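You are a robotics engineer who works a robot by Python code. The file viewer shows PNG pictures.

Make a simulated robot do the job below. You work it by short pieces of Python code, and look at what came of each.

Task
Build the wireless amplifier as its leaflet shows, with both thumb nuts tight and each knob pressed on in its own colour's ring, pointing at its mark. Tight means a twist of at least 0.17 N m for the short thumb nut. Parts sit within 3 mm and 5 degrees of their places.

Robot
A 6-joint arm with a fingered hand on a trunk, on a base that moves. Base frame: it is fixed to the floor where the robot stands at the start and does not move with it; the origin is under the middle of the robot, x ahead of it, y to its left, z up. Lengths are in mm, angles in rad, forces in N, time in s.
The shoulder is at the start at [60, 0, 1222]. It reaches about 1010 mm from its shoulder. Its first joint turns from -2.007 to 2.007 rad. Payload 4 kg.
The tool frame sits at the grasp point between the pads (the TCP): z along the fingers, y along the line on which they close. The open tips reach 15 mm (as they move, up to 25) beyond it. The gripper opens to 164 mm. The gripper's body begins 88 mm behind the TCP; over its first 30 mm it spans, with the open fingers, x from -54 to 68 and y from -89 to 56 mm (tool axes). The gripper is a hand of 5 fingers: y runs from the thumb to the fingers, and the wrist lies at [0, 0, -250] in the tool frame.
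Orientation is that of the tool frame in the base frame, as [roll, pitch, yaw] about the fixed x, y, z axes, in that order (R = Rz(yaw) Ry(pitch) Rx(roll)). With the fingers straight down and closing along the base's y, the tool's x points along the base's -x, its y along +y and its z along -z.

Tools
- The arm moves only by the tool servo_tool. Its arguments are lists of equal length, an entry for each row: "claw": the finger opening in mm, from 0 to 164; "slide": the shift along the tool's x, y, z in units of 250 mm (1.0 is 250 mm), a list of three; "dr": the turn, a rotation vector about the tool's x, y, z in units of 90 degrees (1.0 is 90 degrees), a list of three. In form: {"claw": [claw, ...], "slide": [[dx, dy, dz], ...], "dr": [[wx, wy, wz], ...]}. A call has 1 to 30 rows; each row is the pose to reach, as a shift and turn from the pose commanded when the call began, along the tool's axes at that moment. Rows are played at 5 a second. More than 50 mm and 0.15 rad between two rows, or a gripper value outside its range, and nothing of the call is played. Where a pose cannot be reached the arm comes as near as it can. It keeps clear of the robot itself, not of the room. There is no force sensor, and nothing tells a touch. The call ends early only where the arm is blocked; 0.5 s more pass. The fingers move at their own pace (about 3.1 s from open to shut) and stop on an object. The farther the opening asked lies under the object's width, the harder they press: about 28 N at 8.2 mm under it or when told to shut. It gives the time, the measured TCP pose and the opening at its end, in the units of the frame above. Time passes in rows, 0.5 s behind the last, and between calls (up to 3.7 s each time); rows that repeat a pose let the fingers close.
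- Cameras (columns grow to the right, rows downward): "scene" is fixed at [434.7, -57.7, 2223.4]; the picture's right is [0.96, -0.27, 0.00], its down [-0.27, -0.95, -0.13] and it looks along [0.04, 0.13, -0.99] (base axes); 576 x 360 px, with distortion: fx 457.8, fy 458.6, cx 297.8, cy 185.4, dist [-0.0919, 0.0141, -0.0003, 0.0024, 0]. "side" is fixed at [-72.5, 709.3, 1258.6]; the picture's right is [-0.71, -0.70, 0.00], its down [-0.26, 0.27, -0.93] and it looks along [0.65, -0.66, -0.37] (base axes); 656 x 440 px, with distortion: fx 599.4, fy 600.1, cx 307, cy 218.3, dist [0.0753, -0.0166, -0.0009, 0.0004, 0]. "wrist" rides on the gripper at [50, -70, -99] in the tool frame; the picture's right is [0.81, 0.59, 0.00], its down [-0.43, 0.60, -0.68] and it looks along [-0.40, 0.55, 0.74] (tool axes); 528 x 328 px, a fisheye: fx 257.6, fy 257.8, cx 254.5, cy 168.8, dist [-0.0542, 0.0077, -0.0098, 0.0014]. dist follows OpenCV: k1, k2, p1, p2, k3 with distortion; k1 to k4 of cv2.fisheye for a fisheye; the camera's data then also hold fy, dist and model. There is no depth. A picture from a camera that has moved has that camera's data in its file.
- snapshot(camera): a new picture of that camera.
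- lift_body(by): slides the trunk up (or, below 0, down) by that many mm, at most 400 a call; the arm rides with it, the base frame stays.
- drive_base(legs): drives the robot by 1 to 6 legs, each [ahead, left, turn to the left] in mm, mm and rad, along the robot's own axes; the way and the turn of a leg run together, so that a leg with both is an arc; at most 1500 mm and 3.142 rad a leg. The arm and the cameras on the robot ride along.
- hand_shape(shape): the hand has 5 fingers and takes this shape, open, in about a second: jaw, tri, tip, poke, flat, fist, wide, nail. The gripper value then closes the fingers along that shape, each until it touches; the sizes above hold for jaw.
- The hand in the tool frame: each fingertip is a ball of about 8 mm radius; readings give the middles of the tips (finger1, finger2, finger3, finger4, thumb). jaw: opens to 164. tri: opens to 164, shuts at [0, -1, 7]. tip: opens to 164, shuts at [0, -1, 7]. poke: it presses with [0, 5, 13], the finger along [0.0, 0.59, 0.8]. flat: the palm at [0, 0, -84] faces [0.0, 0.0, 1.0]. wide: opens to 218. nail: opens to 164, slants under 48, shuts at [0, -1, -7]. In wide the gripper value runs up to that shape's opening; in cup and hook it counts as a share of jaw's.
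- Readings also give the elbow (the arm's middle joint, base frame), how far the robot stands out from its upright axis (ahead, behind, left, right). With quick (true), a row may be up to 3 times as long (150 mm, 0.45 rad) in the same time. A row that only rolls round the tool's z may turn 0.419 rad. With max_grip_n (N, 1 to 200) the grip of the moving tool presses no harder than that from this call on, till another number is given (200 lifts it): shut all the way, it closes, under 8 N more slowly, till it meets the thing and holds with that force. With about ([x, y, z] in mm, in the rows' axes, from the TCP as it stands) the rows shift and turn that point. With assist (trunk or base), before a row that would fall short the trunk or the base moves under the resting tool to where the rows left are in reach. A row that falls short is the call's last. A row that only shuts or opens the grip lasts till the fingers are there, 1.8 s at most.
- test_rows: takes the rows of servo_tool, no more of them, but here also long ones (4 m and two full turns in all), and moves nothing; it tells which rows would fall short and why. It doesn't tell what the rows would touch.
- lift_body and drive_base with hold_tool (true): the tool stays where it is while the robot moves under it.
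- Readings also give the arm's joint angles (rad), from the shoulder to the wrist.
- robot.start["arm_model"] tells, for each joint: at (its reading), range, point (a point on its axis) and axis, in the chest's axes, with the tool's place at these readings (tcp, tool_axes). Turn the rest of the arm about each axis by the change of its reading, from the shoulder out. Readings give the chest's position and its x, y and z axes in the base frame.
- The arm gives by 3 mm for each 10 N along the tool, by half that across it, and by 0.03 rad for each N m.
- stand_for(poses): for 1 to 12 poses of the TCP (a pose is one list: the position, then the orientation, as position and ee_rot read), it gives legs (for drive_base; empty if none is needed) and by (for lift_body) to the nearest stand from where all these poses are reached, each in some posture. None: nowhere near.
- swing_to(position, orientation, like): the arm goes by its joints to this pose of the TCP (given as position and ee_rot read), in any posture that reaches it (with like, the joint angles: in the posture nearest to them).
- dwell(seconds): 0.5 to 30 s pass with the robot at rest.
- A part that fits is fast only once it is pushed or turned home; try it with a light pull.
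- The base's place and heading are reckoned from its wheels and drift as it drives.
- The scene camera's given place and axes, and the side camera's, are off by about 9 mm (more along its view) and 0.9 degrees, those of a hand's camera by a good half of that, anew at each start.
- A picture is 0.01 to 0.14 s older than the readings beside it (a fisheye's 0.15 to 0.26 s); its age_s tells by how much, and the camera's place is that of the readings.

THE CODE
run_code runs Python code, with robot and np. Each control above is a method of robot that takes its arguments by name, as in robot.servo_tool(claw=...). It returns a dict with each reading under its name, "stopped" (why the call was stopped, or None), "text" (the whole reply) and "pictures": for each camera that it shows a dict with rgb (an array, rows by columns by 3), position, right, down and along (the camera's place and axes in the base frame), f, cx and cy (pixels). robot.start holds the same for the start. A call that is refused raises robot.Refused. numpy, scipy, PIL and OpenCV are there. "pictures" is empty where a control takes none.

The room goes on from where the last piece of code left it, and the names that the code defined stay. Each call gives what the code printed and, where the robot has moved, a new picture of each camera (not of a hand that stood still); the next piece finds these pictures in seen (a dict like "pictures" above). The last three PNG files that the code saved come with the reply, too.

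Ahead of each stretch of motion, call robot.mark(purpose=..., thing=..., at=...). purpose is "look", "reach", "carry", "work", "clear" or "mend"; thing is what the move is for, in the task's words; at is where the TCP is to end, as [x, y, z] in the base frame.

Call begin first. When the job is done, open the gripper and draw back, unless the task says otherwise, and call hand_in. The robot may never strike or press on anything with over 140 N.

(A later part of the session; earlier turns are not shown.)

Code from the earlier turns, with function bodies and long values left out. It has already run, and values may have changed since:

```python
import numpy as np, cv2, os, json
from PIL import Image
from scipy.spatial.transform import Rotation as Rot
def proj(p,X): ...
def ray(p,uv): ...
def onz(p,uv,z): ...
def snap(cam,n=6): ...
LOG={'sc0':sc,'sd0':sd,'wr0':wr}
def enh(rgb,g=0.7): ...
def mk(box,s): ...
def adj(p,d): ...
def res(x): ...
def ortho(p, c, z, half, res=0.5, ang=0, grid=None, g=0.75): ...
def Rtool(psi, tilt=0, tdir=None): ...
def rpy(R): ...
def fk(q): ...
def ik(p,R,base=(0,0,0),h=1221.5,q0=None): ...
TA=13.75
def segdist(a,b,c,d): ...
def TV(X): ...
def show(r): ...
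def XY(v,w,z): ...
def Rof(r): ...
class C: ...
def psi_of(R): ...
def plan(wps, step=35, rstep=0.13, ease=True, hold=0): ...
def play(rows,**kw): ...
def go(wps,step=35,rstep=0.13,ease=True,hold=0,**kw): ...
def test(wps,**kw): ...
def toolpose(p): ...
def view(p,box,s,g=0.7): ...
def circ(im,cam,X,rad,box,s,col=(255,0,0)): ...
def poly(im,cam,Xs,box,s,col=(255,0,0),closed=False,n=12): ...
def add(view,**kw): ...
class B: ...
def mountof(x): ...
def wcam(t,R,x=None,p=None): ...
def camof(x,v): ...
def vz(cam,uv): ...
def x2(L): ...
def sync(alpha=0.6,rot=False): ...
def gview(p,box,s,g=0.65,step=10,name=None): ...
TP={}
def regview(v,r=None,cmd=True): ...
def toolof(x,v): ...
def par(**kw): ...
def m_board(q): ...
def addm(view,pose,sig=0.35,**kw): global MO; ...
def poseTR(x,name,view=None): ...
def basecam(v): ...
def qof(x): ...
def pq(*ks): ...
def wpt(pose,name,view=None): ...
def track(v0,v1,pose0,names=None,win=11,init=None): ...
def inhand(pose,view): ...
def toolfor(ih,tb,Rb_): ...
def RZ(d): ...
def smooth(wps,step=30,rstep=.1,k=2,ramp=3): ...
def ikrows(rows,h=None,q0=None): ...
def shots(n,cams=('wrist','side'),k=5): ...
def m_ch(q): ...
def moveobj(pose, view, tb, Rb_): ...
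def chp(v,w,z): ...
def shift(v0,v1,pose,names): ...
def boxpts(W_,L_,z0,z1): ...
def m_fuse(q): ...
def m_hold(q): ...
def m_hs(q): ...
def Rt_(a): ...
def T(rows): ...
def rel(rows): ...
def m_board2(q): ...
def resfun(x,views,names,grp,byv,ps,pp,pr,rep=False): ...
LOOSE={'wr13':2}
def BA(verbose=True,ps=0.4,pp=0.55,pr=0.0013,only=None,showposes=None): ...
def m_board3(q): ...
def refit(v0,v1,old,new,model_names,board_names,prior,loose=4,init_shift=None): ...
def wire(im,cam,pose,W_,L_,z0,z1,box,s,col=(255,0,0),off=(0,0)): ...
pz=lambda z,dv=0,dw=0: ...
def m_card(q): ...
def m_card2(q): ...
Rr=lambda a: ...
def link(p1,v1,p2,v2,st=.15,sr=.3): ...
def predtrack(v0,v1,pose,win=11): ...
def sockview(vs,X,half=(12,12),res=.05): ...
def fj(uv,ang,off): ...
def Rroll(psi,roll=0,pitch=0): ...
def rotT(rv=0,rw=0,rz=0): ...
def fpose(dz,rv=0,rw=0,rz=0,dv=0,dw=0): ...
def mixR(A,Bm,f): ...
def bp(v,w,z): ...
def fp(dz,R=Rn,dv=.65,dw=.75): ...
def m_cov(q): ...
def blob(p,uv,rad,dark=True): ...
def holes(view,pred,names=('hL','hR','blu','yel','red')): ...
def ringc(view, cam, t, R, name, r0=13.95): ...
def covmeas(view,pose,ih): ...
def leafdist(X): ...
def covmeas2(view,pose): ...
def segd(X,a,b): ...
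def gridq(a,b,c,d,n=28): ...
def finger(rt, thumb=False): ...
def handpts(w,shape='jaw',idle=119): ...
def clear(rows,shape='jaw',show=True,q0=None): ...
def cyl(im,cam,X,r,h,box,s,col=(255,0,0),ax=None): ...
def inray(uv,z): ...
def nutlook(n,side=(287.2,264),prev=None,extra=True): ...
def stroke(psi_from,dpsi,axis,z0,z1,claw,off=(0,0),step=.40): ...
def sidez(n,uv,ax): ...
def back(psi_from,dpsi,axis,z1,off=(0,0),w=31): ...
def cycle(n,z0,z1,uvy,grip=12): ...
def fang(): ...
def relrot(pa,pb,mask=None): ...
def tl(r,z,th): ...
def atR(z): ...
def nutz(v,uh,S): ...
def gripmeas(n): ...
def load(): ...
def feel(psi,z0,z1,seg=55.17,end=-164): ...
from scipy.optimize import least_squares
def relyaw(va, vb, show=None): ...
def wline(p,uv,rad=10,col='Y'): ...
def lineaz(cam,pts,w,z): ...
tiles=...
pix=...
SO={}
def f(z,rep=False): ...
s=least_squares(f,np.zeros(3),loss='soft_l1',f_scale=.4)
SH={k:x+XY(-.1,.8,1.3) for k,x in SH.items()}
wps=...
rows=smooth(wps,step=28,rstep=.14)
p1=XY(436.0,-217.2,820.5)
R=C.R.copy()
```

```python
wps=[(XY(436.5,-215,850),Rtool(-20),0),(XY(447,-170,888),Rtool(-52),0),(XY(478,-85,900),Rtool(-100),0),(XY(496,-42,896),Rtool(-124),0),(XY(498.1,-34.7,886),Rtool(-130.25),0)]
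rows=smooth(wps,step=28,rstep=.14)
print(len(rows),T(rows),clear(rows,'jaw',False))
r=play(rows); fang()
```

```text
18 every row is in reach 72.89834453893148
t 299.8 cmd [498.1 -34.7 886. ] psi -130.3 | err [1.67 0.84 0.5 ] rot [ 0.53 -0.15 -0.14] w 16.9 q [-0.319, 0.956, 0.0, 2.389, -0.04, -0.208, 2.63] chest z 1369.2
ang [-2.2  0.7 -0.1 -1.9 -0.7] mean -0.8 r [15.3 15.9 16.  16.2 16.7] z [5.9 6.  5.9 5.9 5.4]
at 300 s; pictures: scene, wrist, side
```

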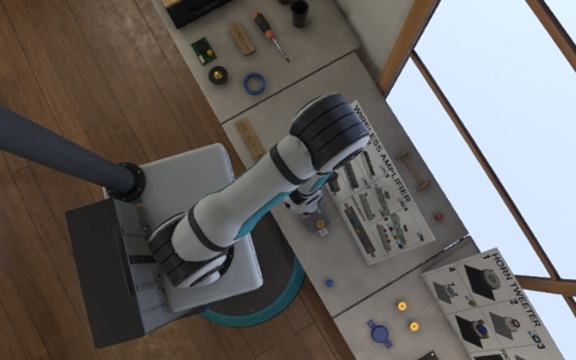

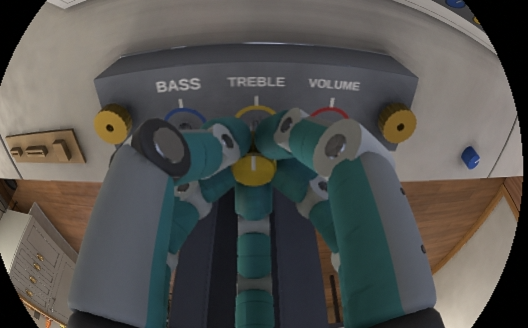

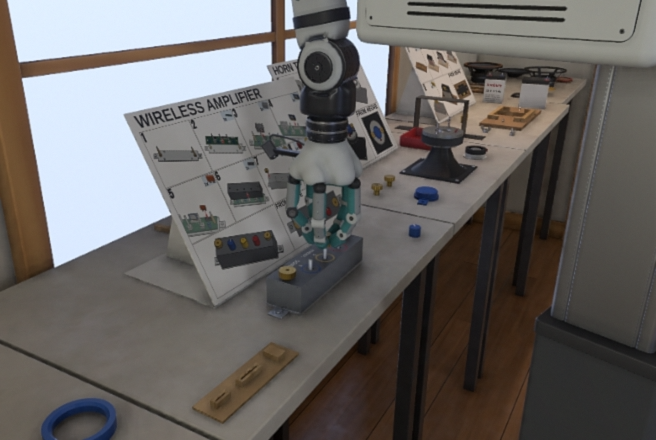

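```python
shots(99,k=20); v='wr99'
covmeas2(v,'cv4')
gview(LOG[v],(90,60,420,260),4,name='a.png')
gview(LOG['sd99'],(280,190,370,280),10,name='b.png')
```

```text
blu [185.1  128.36] 13.82 0.1 25
yel [256.75 130.05] 15.97 0.27 20
red [327.32 128.19] 14.23 0.09 21
at 300 s; pictures: a.png, b.png
```

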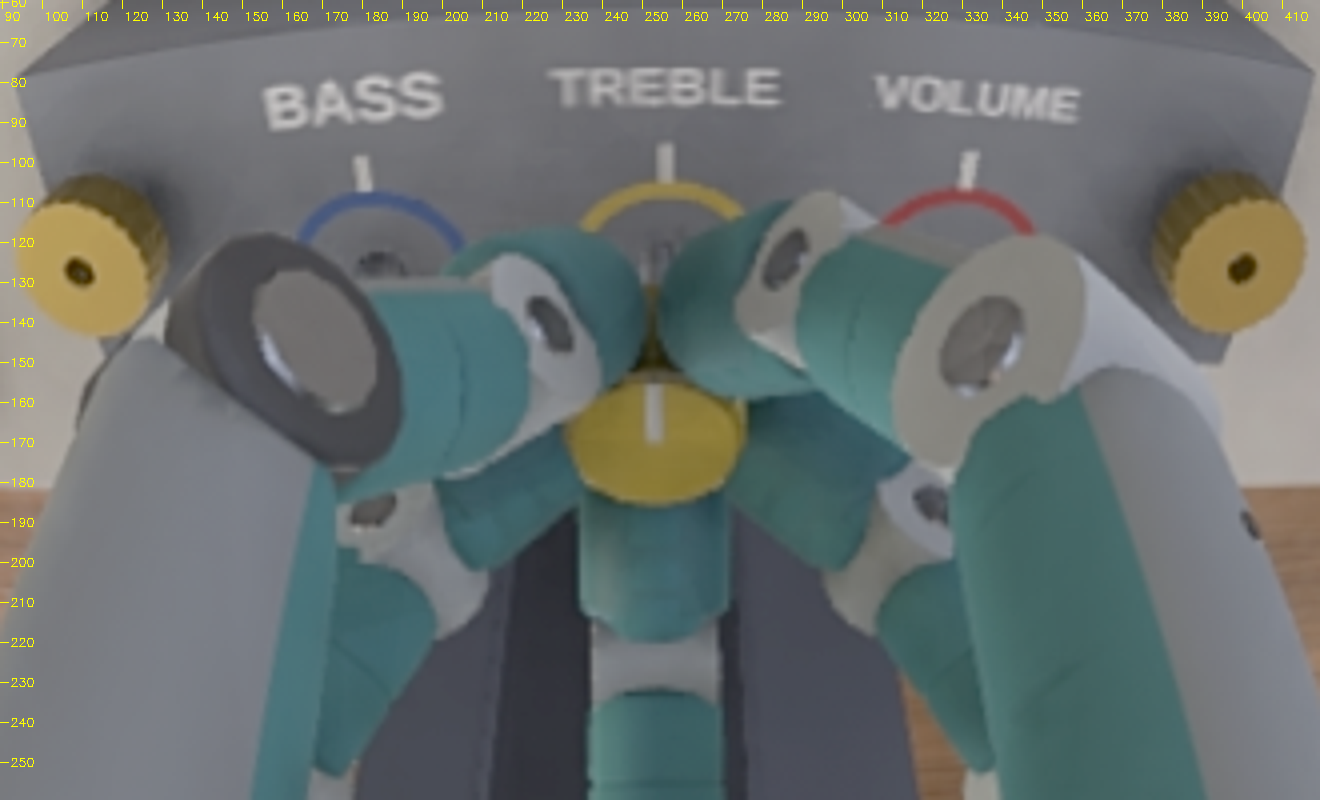

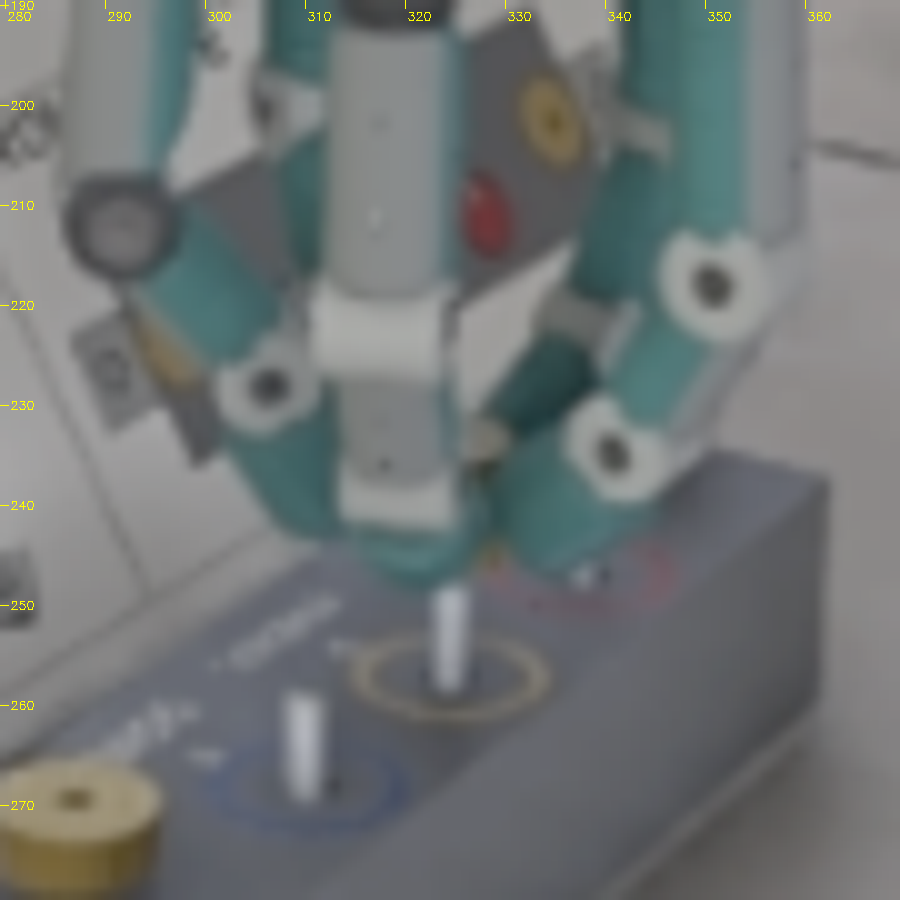

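```python
RC={k:wpt('cv4',n) for k,n in (('B','blu'),('Y','yel'),('R','red'))}
cam=B.cam['wr93']
for k in 'BYR':
    u0=proj(cam,(RC[k]+XY(18.5,0,0))[None])[0]; u,pts,w=wline(LOG['wr93'],u0,7,'W'); c,az,L=lineaz(cam,pts,w,843.65); print(k,c-TV(RC[k])[0][:2],az,L)
NUT={'L':XY(510.1,54.0,857.4),'R':XY(509.8,-122.4,857.2)}
def ringpts(p,cam,k,r0=13.8):
    an=np.radians(np.arange(0,360,6)); rr=np.arange(r0-3.6,r0+3.61,.15); img=p['rgb'].astype(np.float32)
    P=RC[k]+np.stack([np.outer(np.cos(an),rr),np.outer(np.sin(an),rr),np.zeros((len(an),len(rr)))],-1)
    u=proj(cam,P.reshape(-1,3)).astype(np.float32).reshape(len(an),len(rr),2)
    s0=cv2.remap(img,u[...,0],u[...,1],cv2.INTER_LINEAR); s=s0/(s0.sum(-1,keepdims=True)+1e-6)
    f=s@np.array({'B':[-1,0,1.],'Y':[.5,.5,-1.],'R':[1,-.5,-.5]}[k]); ends=np.stack([s[:,:3].mean(1),s[:,-3:].mean(1)],1)
    grey=(np.abs(ends[...,0]-ends[...,1]).max(1)<.03)
    f=f-np.maximum(f[:,:3].mean(1),f[:,-3:].mean(1))[:,None]; mx=f.max(1); ok=(mx>.05)&grey
    w=np.clip(f-.3*mx[:,None],0,None); return ((u*w[...,None]).sum(1)/(w.sum(1)[:,None]+1e-9))[ok]
def covfit(v,marks='BYR',rings='BYR',nuts='LR',MK=18.5,it=2):
    p=LOG[v]; t0,R0=TP[v]; z=np.zeros(6); cm=lambda z:wcam(t0+z[:3],Rot.from_rotvec(z[3:]/57.3).as_matrix()@R0)
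    for i in range(it):
        cam=cm(z); P=[];U=[]
        for k in marks: X=RC[k]+XY(MK,0,0); P.append(X); U.append(wline(p,proj(cam,X[None])[0],8,'W')[0])
        for k in nuts: P.append(NUT[k]); U.append(blob(p,proj(cam,NUT[k][None])[0],8)[0])
        rp={k:ringpts(p,cam,k) for k in rings}
        def f(z,rep=False):
            c=cm(z); e=(proj(c,np.array(P))-np.array(U)).ravel() if P else np.zeros(0); er=[np.linalg.norm(onz(c,rp[k],843.65)[:,:2]-RC[k][:2],axis=1)-13.8 for k in rings if len(rp[k])]
            if rep: print('pts',e.round(2),'rings',[(len(x),x.mean().round(2),x.std().round(2)) for x in er])
            return np.r_[e/.35,np.concatenate(er)/.5 if er else [],z[:3]/1.2,z[3:]/.2]
        s=least_squares(f,z,loss='soft_l1'); z=s.x
    f(z,True); t=t0+z[:3]; R=Rot.from_rotvec(z[3:]/57.3).as_matrix()@R0
    print(v,'tcp',TV(t)[0],'-cmd',TV(t-C.p)[0],'psi %.2f'%psi_of(R),'tilt',TV(R[:,2])[0]*57.3,'sd',np.sqrt(np.diag(np.linalg.inv(s.jac.T@s.jac)))); return t,R,cm(z)
t,R,cam=covfit('wr99')
```

```text
B [18.17 -0.16] 179.33155385772142 [1.94 5.79]
Y [17.89 -0.14] 0.1986716209125916 [1.97 6.28]
R [17.77 -0.03] 178.8396235905513 [1.93 6.04]
pts [-0.17 -0.77  0.12 -0.68  0.2  -0.22  0.31  0.73 -0.52  0.18] rings [(22, np.float64(-0.01), np.float64(0.07)), (16, np.float64(0.0), np.float64(0.06)), (19, np.float64(0.07), np.float64(0.09))]
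wr99 tcp [498.78 -33.64 885.54] -cmd [ 0.68  1.06 -0.46] psi -130.54 tilt [  0.11   0.52 -57.3 ] sd [0.21 0.17 0.28 0.17 0.2  0.12]
at 300 s; pictures: none, as the robot has not moved
```

```python
t,R,cam=covfit('wr99',MK=17.95)
TC=wcam(np.zeros(3),np.eye(3),p=LOG['wr99'])
def kdraw(v,c,tx,ty,az,box=(225,120,281,192),s=11,r1=9.6,r2=11,h=19,ch=1.3):
    im=view(LOG[v],box,s,.7); Rk=Rot.from_rotvec(np.radians([tx,ty,0])).as_matrix(); c=np.array(c,float)
    an=np.radians(np.arange(0,360,8))
    for r_,z_ in ((r1,0),(r2,ch),(r2,h)):
        for a in an:
            u=proj(TC,(c+Rk@[r_*np.cos(a),r_*np.sin(a),z_])[None])[0]; cv2.circle(im,(int((u[0]-box[0]+.5)*s),int((u[1]-box[1]+.5)*s)),1,(255,0,0),-1)
    d=np.array([np.cos(np.radians(az)),np.sin(np.radians(az)),0]); poly(im,TC,[c,c+Rk@d*9.6],box,s,(0,0,255),False,1)
    return im
out=[]
for v,u in (('wr97',(254.3,168.3)),('wr98',(252.9,170.5)),('wr99',(252.9,170.9))):
    ul,pts,w=wline(LOG[v],(u[0],u[1]-8),11,'Y'); P=onz(TC,pts,3.0)[:,:2]; c=(P*w[:,None]).sum(0)/w.sum(); e,V=np.linalg.eigh(((P-c).T*w)@(P-c)/w.sum()); az=np.degrees(np.arctan2(V[1,1],V[0,1]))%180+180
    print(v,ul,c,az,np.sqrt(12*e)); out.append(kdraw(v,onz(TC,u,3.0)[0],0,0,az))
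Image.fromarray(np.hstack(out)).save('a.png')
```

```text
pts [-0.08 -0.06  0.12  0.05  0.12  0.47  0.23  0.65 -0.42  0.07] rings [(22, np.float64(-0.06), np.float64(0.08)), (16, np.float64(-0.07), np.float64(0.07)), (19, np.float64(0.0), np.float64(0.1))]
wr99 tcp [498.66 -33.64 885.48] -cmd [ 0.56  1.06 -0.52] psi -130.55 tilt [  0.13   0.53 -57.3 ] sd [0.2  0.17 0.25 0.17 0.2  0.12]
wr97 [254.55 159.67] [ 4.12 -4.54] 305.3894734559408 [1.8  8.66]
wr98 [253.   162.33] [ 2.56 -3.65] 305.6981710549811 [1.85 8.61]
wr99 [252.99 162.88] [ 2.35 -3.38] 305.68766271559537 [1.92 8.58]
at 300 s; pictures: a.png
```

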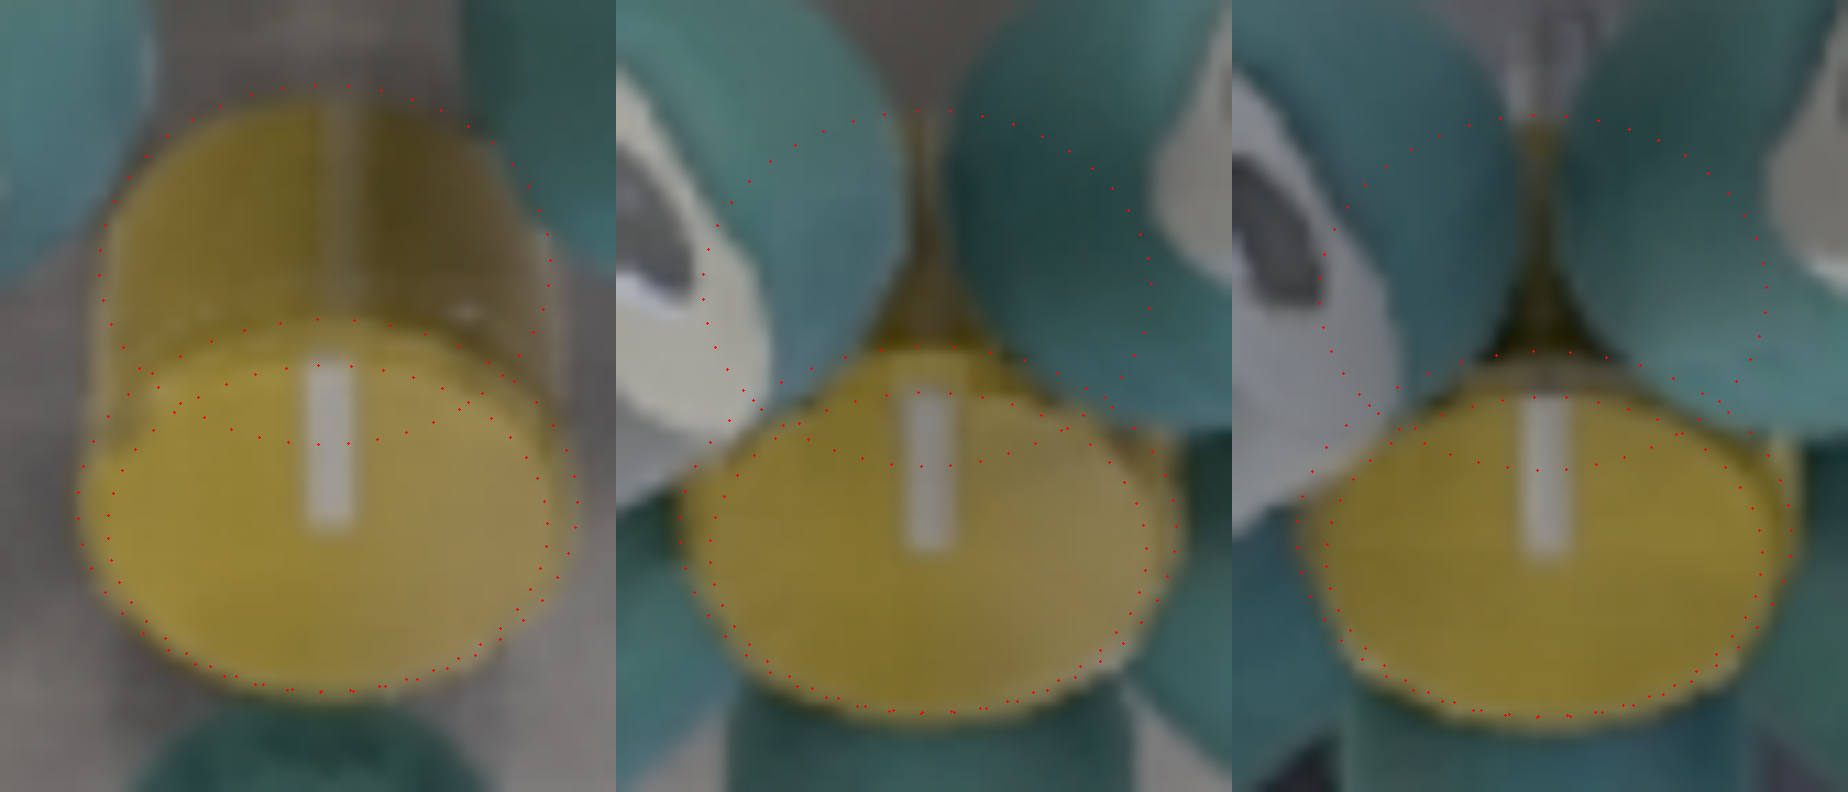

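```python
box=(235,95,275,145); s=20
im=view(LOG['wr99'],box,s,.7); cyl(im,cam,SH['Y'],3,16.15,box,s); cyl(im,cam,RC['Y'],4.2,0,box,s,(0,255,0))
poly(im,cam,[t+R@np.array([0,0,z]) for z in (10,42)],box,s,(0,255,255),False,1)
box2=(165,95,205,145); im2=view(LOG['wr99'],box2,s,.7); cyl(im2,cam,SH['B'],3,16.15,box2,s); cyl(im2,cam,RC['B'],4.2,0,box2,s,(0,255,0))
Image.fromarray(np.hstack([im2,im])).save('a.png')
for z in (2,2.5,3): q=onz(TC,(252.9,170.9),z)[0]; print(q,TV(t+R@(q+[0,0,19])))
```

```text
[-0.17 -0.03  2.  ] [[498.63 -33.29 864.48]]
[-0.45  0.35  2.5 ] [[498.17 -33.28 863.98]]
[-0.72  0.72  3.  ] [[497.7  -33.28 863.48]]
at 300 s; pictures: a.png
```

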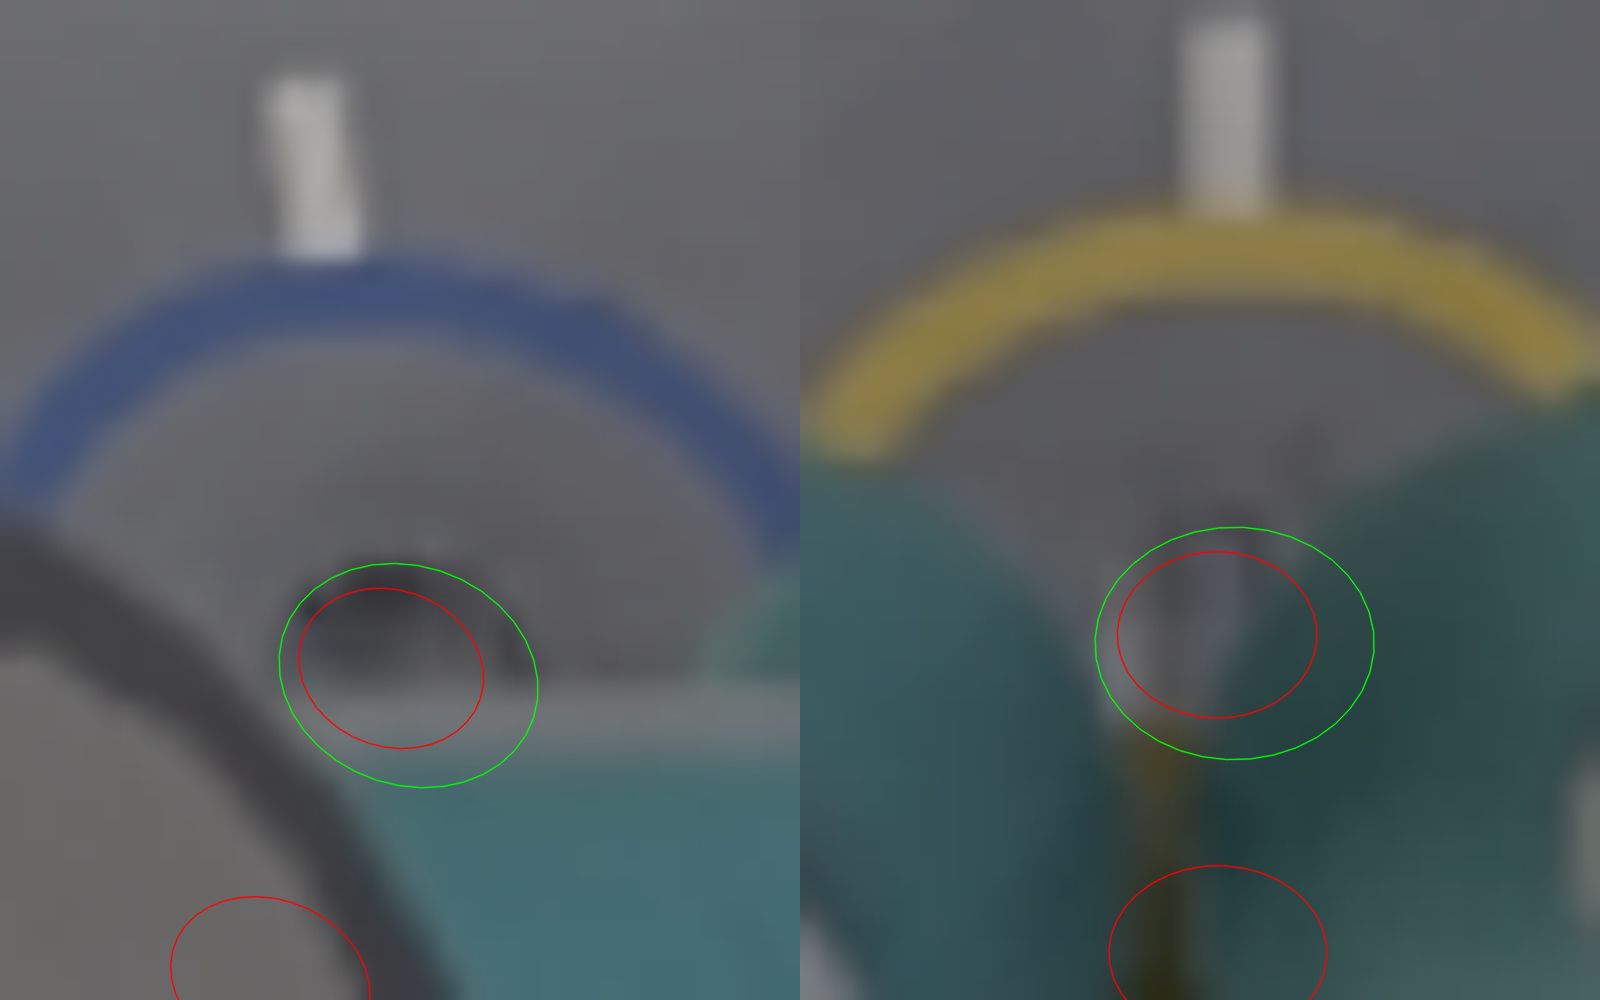

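```python
R=C.R.copy()
def atY(z): return XY(497.8,-36.0,z)
r=play([(atY(z),R,0) for z in (884.5,882.5,881,879.5,878,877,877)]); fang()
shots(100,k=12); t,R_,cam=covfit('wr100',MK=17.95,rings='')
def kline(v,u=(252.9,162.9),col='Y'):
    ul,pts,w=wline(LOG[v],u,11,col); P=onz(TC,pts,2.5)[:,:2]; c=(P*w[:,None]).sum(0)/w.sum(); e,V=np.linalg.eigh(((P-c).T*w)@(P-c)/w.sum()); az=np.degrees(np.arctan2(V[1,1],V[0,1]))%180+180
    print(v,'line at',ul,'tool az %.1f'%az,np.sqrt(12*e)); return ul,az
kline('wr100')
a=gview(LOG['wr99'],(210,110,300,210),7); b=gview(LOG['wr100'],(210,110,300,210),7)
Image.fromarray(np.hstack([a,b])).save('a.png')
```

```text
t 302.0 cmd [497.8 -36.  877. ] psi -130.3 | err [ 0.36 -0.24  0.4 ] rot [ 0.45 -0.14 -0.09] w 16.9 q [-0.312, 0.988, 0.0, 2.374, -0.04, -0.225, 2.621] chest z 1369.2
ang [-2.2  0.7 -0.1 -1.9 -0.7] mean -0.8 r [15.3 15.9 16.  16.2 16.7] z [5.9 6.  5.9 5.9 5.4]
pts [-0.19 -0.14  0.17  0.03  0.16  0.1   0.01  0.07 -0.35 -0.09] rings []
wr100 tcp [497.87 -35.27 876.27] -cmd [ 0.07  0.73 -0.73] psi -130.37 tilt [  0.12   0.61 -57.3 ] sd [0.19 0.18 0.26 0.18 0.2  0.12]
wr100 line at [253.02 163.04] tool az 305.4 [1.91 8.75]
at 302 s; pictures: scene, wrist, side, a.png
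```

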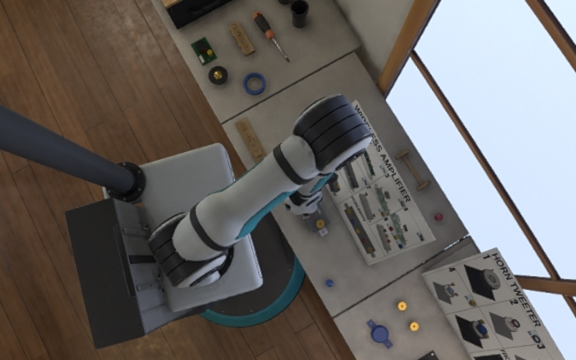

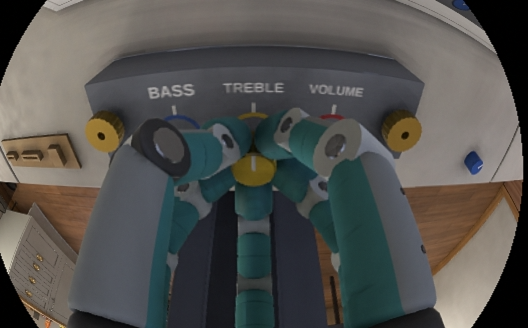

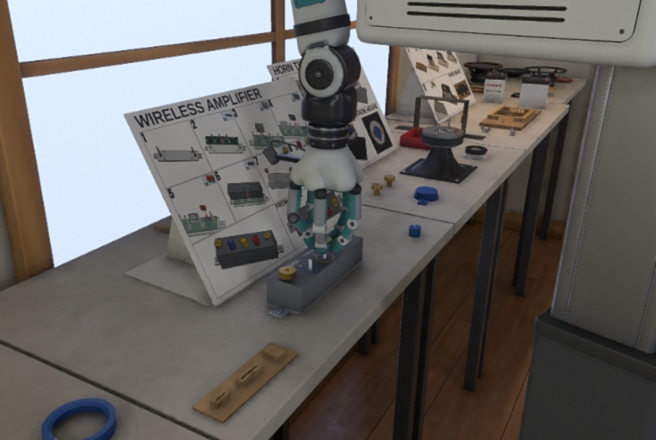

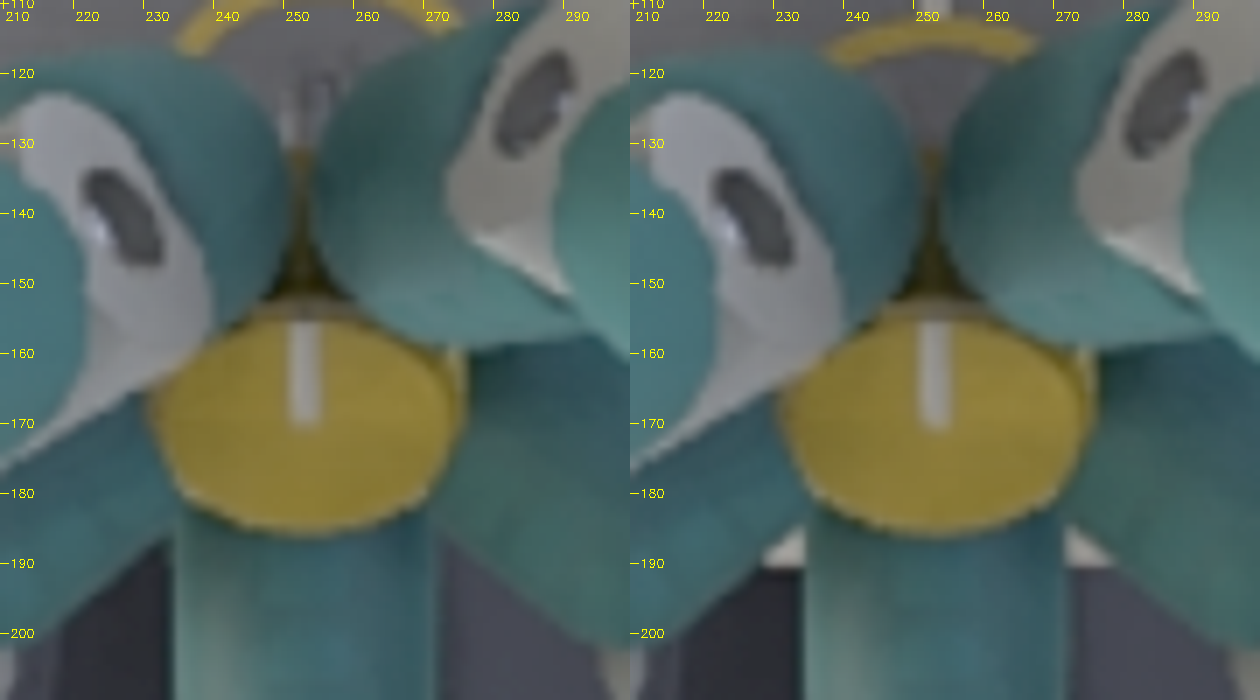

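```python
robot.mark(purpose='work',thing='yellow knob',at=list(atY(866)))
def kstate(n,k,ref=None,marks='BYR',nuts='LR',u=(252.9,163.5)):
    shots(n,k=12); v='wr%d'%n; t,R_,cam=covfit(v,marks=marks,nuts=nuts,MK=17.95,rings='')
    ul,az=kline(v,u,k); d=ray(cam,ul)[0]; o=np.array(cam['position']); S=SH[k]+XY(5.1,0,0); kk=((S-o)[:2]@d[:2])/(d[:2]@d[:2]); X=o+kk*d
    paz=(psi_of(R_)+90-az-TA+180)%360-180
    print('   cmd z %.1f give %.1f  knob top %.2f  (v,w) %s pointer %.1f'%(C.p[2],t[2]-C.p[2],X[2],TV(X)[0][:2].round(1),paz)); return X[2]
r=play([(atY(z),R,0) for z in (875,872.5,870,868.3,868,868)]); fang()
kstate(101,'Y')
a=gview(LOG['wr100'],(210,110,300,210),7); b=gview(LOG['wr101'],(210,110,300,210),7)
Image.fromarray(np.hstack([a,b])).save('a.png')
```

```text
t 303.2 cmd [497.8 -36.  868. ] psi -130.3 | err [ 1.5  -0.21  1.4 ] rot [0.03 0.06 0.09] w 16.9 q [-0.316, 1.016, 0.0, 2.354, -0.012, -0.229, 2.599] chest z 1368.0
ang [-2.2  0.7  1.5 -1.9 -0.7] mean -0.5 r [15.3 15.9 16.8 16.2 16.7] z [5.9 6.  6.2 5.9 5.4]
pts [-0.19 -0.17  0.38  0.43  0.06 -0.45 -0.    0.04 -0.4   0.11] rings []
wr101 tcp [497.43 -35.63 867.86] -cmd [-0.37  0.37 -0.14] psi -130.29 tilt [ -0.11   0.19 -57.3 ] sd [0.19 0.17 0.24 0.17 0.2  0.13]
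wr101 line at [252.4  163.14] tool az 305.6 [1.96 8.82]
   cmd z 868.0 give -0.1  knob top 866.88  (v,w) [503.2 -35.3] pointer 0.4
at 303 s; pictures: scene, wrist, side, a.png
```

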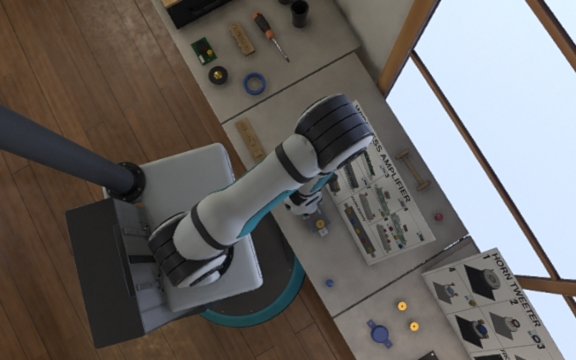

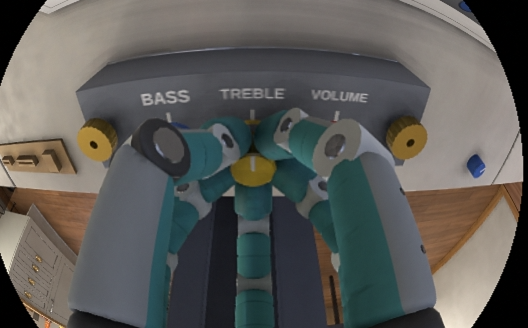

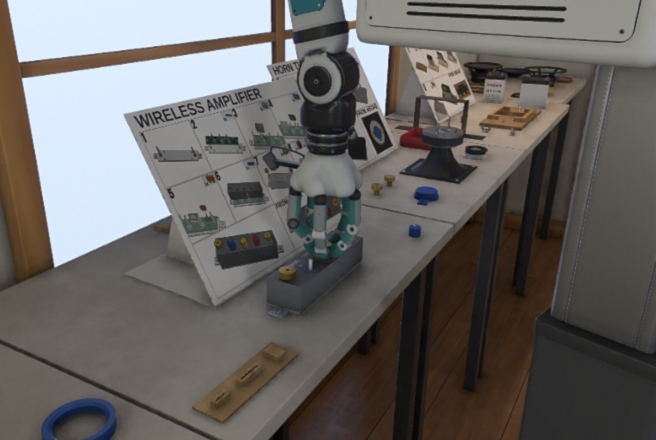

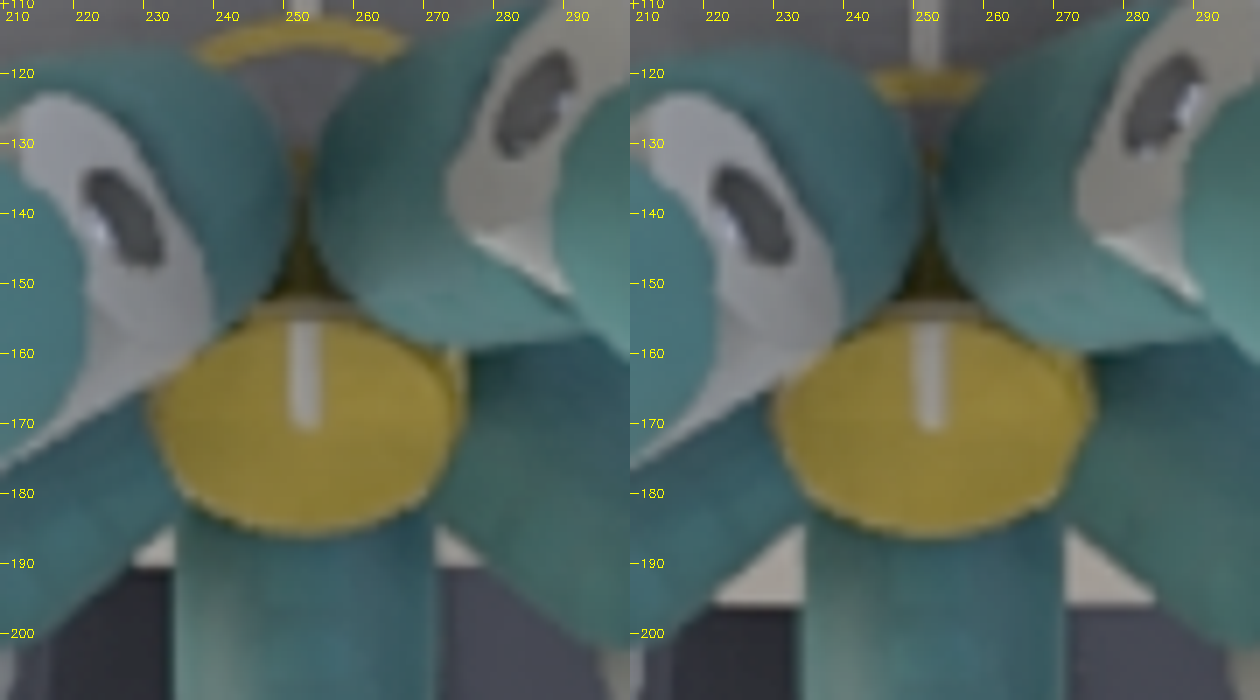

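```python
r=play([(atY(z),R,0) for z in (866.5,865,864,864)]); fang()
kstate(102,'Y')
a=gview(LOG['wr101'],(210,110,300,210),7); b=gview(LOG['wr102'],(210,110,300,210),7)
Image.fromarray(np.hstack([a,b])).save('a.png')
```

```text
t 304.1 cmd [497.8 -36.  864. ] psi -130.3 | err [ 0.21 -0.    1.8 ] rot [0.03 0.06 0.09] w 17.0 q [-0.318, 1.028, 0.0, 2.347, -0.012, -0.232, 2.601] chest z 1368.0
ang [-2.2 -1.2 -1.1 -1.9 -0.7] mean -1.4 r [15.3 14.1 15.7 16.2 16.7] z [5.9 4.9 6.2 5.9 5.4]
pts [ 0.01  0.54  0.17  1.59  0.04 -0.05 -0.22 -0.99 -0.15 -0.5 ] rings []
wr102 tcp [496.84 -35.19 864.67] -cmd [-0.96  0.81  0.67] psi -130.22 tilt [ -0.16   0.25 -57.3 ] sd [0.2  0.18 0.24 0.22 0.24 0.15]
wr102 line at [252.66 163.43] tool az 305.9 [1.99 9.02]
   cmd z 864.0 give 0.7  knob top 864.56  (v,w) [503.2 -35. ] pointer 0.1
at 304 s; pictures: scene, wrist, side, a.png
```

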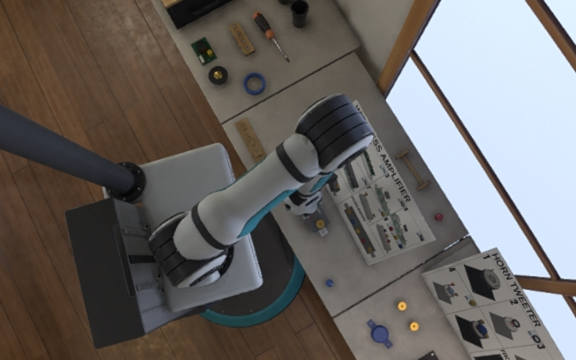

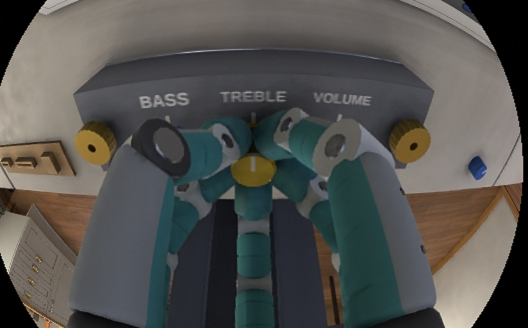

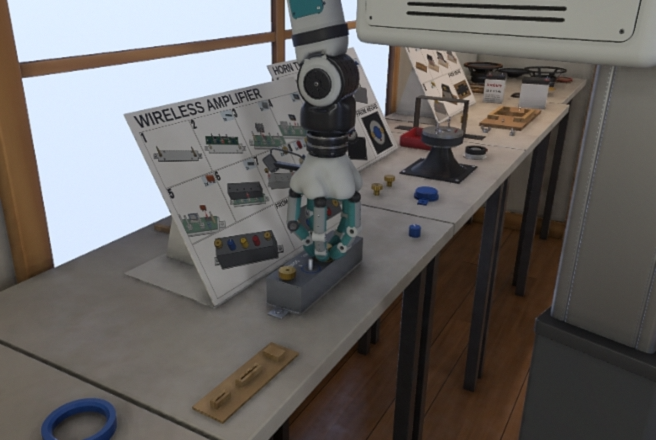

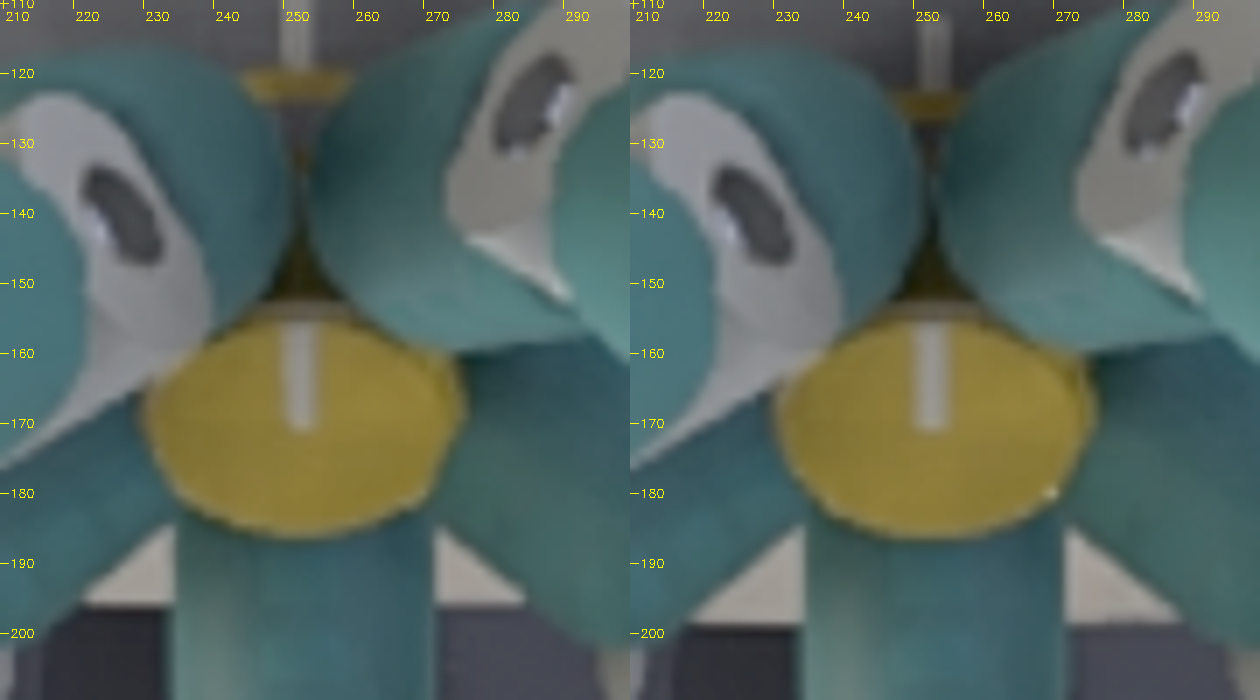

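```python
r=play([(atY(z),R,0) for z in (862.5,861,860,860)]); fang()
kstate(103,'Y',marks='Y')
a=gview(LOG['wr102'],(230,105,275,175),12); b=gview(LOG['wr103'],(230,105,275,175),12)
Image.fromarray(np.hstack([a,b])).save('a.png')
```

```text
t 305.0 cmd [497.8 -36.  860. ] psi -130.3 | err [ 0.29 -0.95  5.4 ] rot [0.19 0.03 0.09] w 17.1 q [-0.316, 1.031, 0.0, 2.344, -0.016, -0.232, 2.602] chest z 1369.9
ang [-2.2 -1.2 -1.1 -1.9 -0.7] mean -1.4 r [15.3 14.1 15.7 16.2 16.7] z [5.9 4.9 6.2 5.9 5.4]
pts [ 0.17  2.37 -0.2  -0.23 -0.11 -0.18] rings []
wr103 tcp [497.11 -35.42 863.66] -cmd [-0.69  0.58  3.66] psi -130.34 tilt [ -0.09   0.26 -57.3 ] sd [0.22 0.18 0.25 0.16 0.21 0.14]
wr103 line at [251.96 164.37] tool az 306.0 [2.03 8.92]
   cmd z 860.0 give 3.7  knob top 863.90  (v,w) [503.2 -34.9] pointer -0.1
at 305 s; pictures: scene, wrist, side, a.png
```

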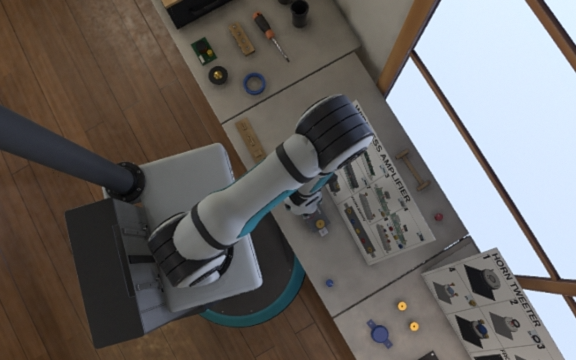

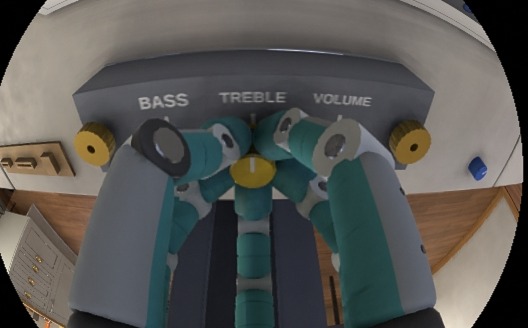

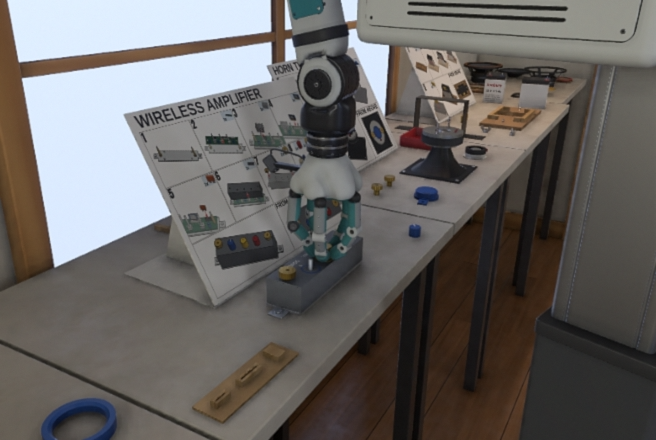

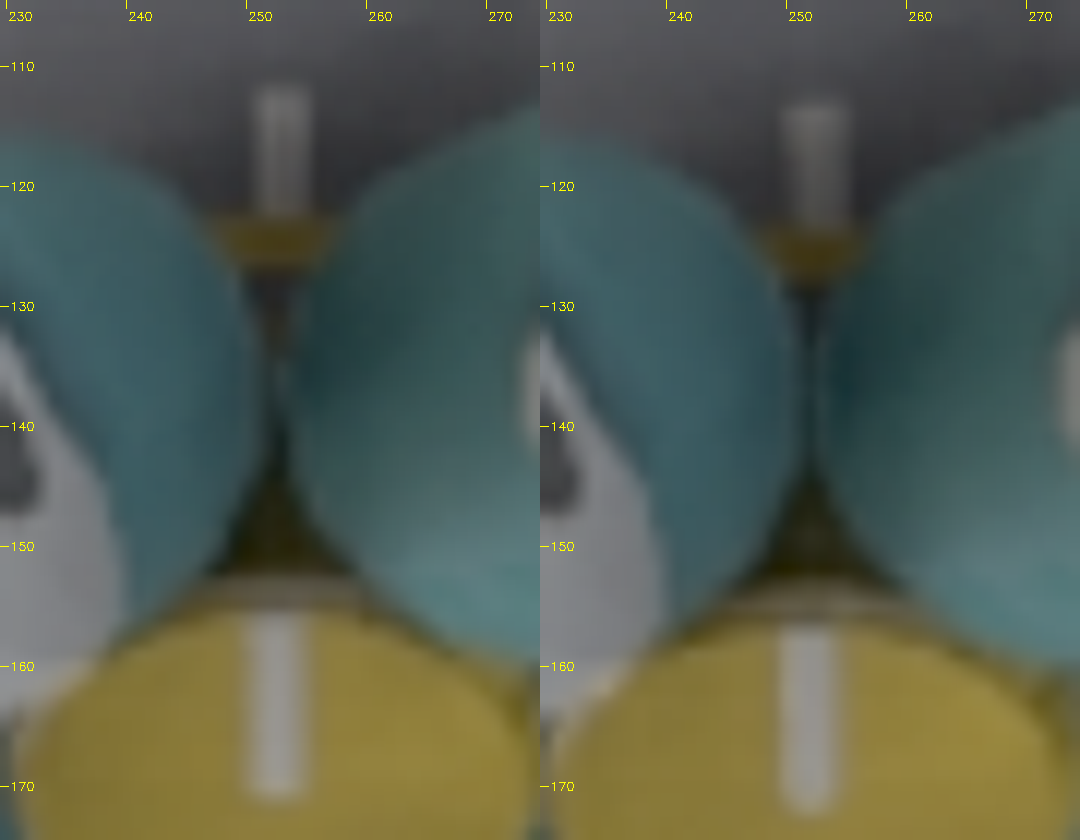

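```python
r=play([(atY(z),R,0) for z in (858.5,857,857)]); fang()
kstate(104,'Y',marks='',u=(252.3,165))
a=gview(LOG['wr103'],(230,105,275,175),12); b=gview(LOG['wr104'],(230,105,275,175),12)
Image.fromarray(np.hstack([a,b])).save('a.png')
```

```text
t 305.7 cmd [497.8 -36.  857. ] psi -130.3 | err [0.53 0.44 6.9 ] rot [ 0.09  0.17 -0.09] w 18.6 q [-0.316, 1.033, 0.0, 2.34, -0.016, -0.232, 2.602] chest z 1370.0
ang [-0.9 -1.2  1.3 -1.9 -0.7] mean -0.7 r [14.8 14.1 16.8 16.2 16.7] z [5.1 4.9 6.1 5.9 5.4]
pts [-0.03  0.04 -0.    0.01] rings []
wr104 tcp [497.29 -35.18 863.26] -cmd [-0.51  0.82  6.26] psi -130.30 tilt [ -0.16   0.17 -57.3 ] sd [0.2  0.28 0.22 0.17 0.2  0.14]
wr104 line at [251.97 164.84] tool az 305.7 [2.05 8.9 ]
   cmd z 857.0 give 6.3  knob top 863.62  (v,w) [503.2 -34.6] pointer 0.2
at 306 s; pictures: scene, wrist, side, a.png
```

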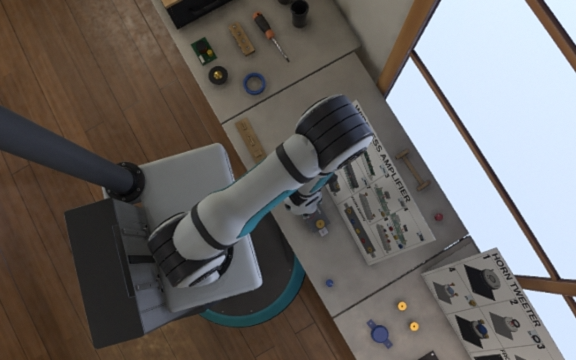

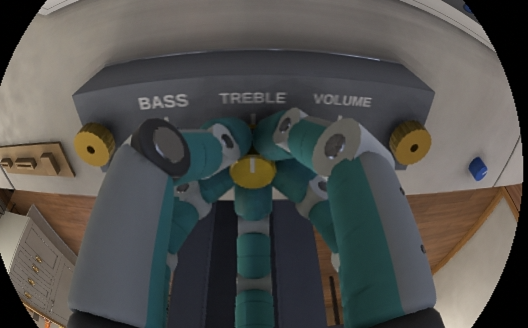

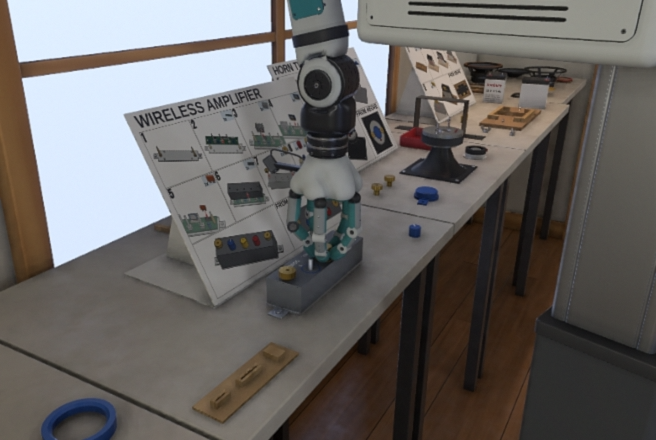

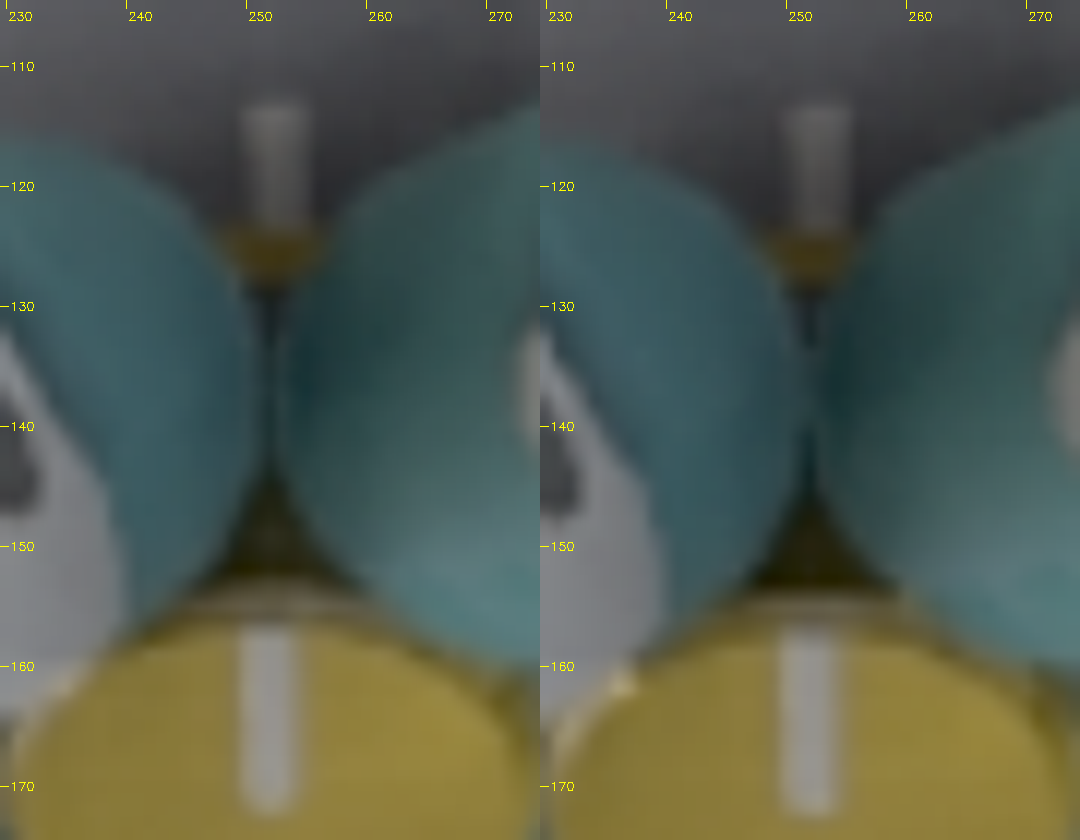

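```python
r=play([(atY(z),R,0) for z in (860,863,865.5,866.2,866.2)]); fang()
kstate(105,'Y',marks='',u=(252.3,164))
```

```text
t 306.8 cmd [497.8 -36.  866.2] psi -130.3 | err [-0.37 -0.27 -1.  ] rot [-0.06  0.28 -0.03] w 18.4 q [-0.318, 1.026, 0.0, 2.346, -0.01, -0.229, 2.599] chest z 1368.9
ang [-1.8 -1.2  1.3 -1.9 -0.7] mean -0.9 r [15.6 14.1 16.8 16.2 16.7] z [6.1 4.9 6.1 5.9 5.4]
pts [ 0.01  0.02 -0.08 -0.02] rings []
wr105 tcp [497.16 -34.89 864.27] -cmd [-0.64  1.11 -1.93] psi -130.25 tilt [ -0.33   0.05 -57.3 ] sd [0.2  0.29 0.22 0.17 0.2  0.14]
wr105 line at [252.52 164.14] tool az 304.5 [2.01 8.73]
   cmd z 866.2 give -1.9  knob top 864.28  (v,w) [503.2 -34.6] pointer 1.5
at 307 s; pictures: scene, wrist, side
```

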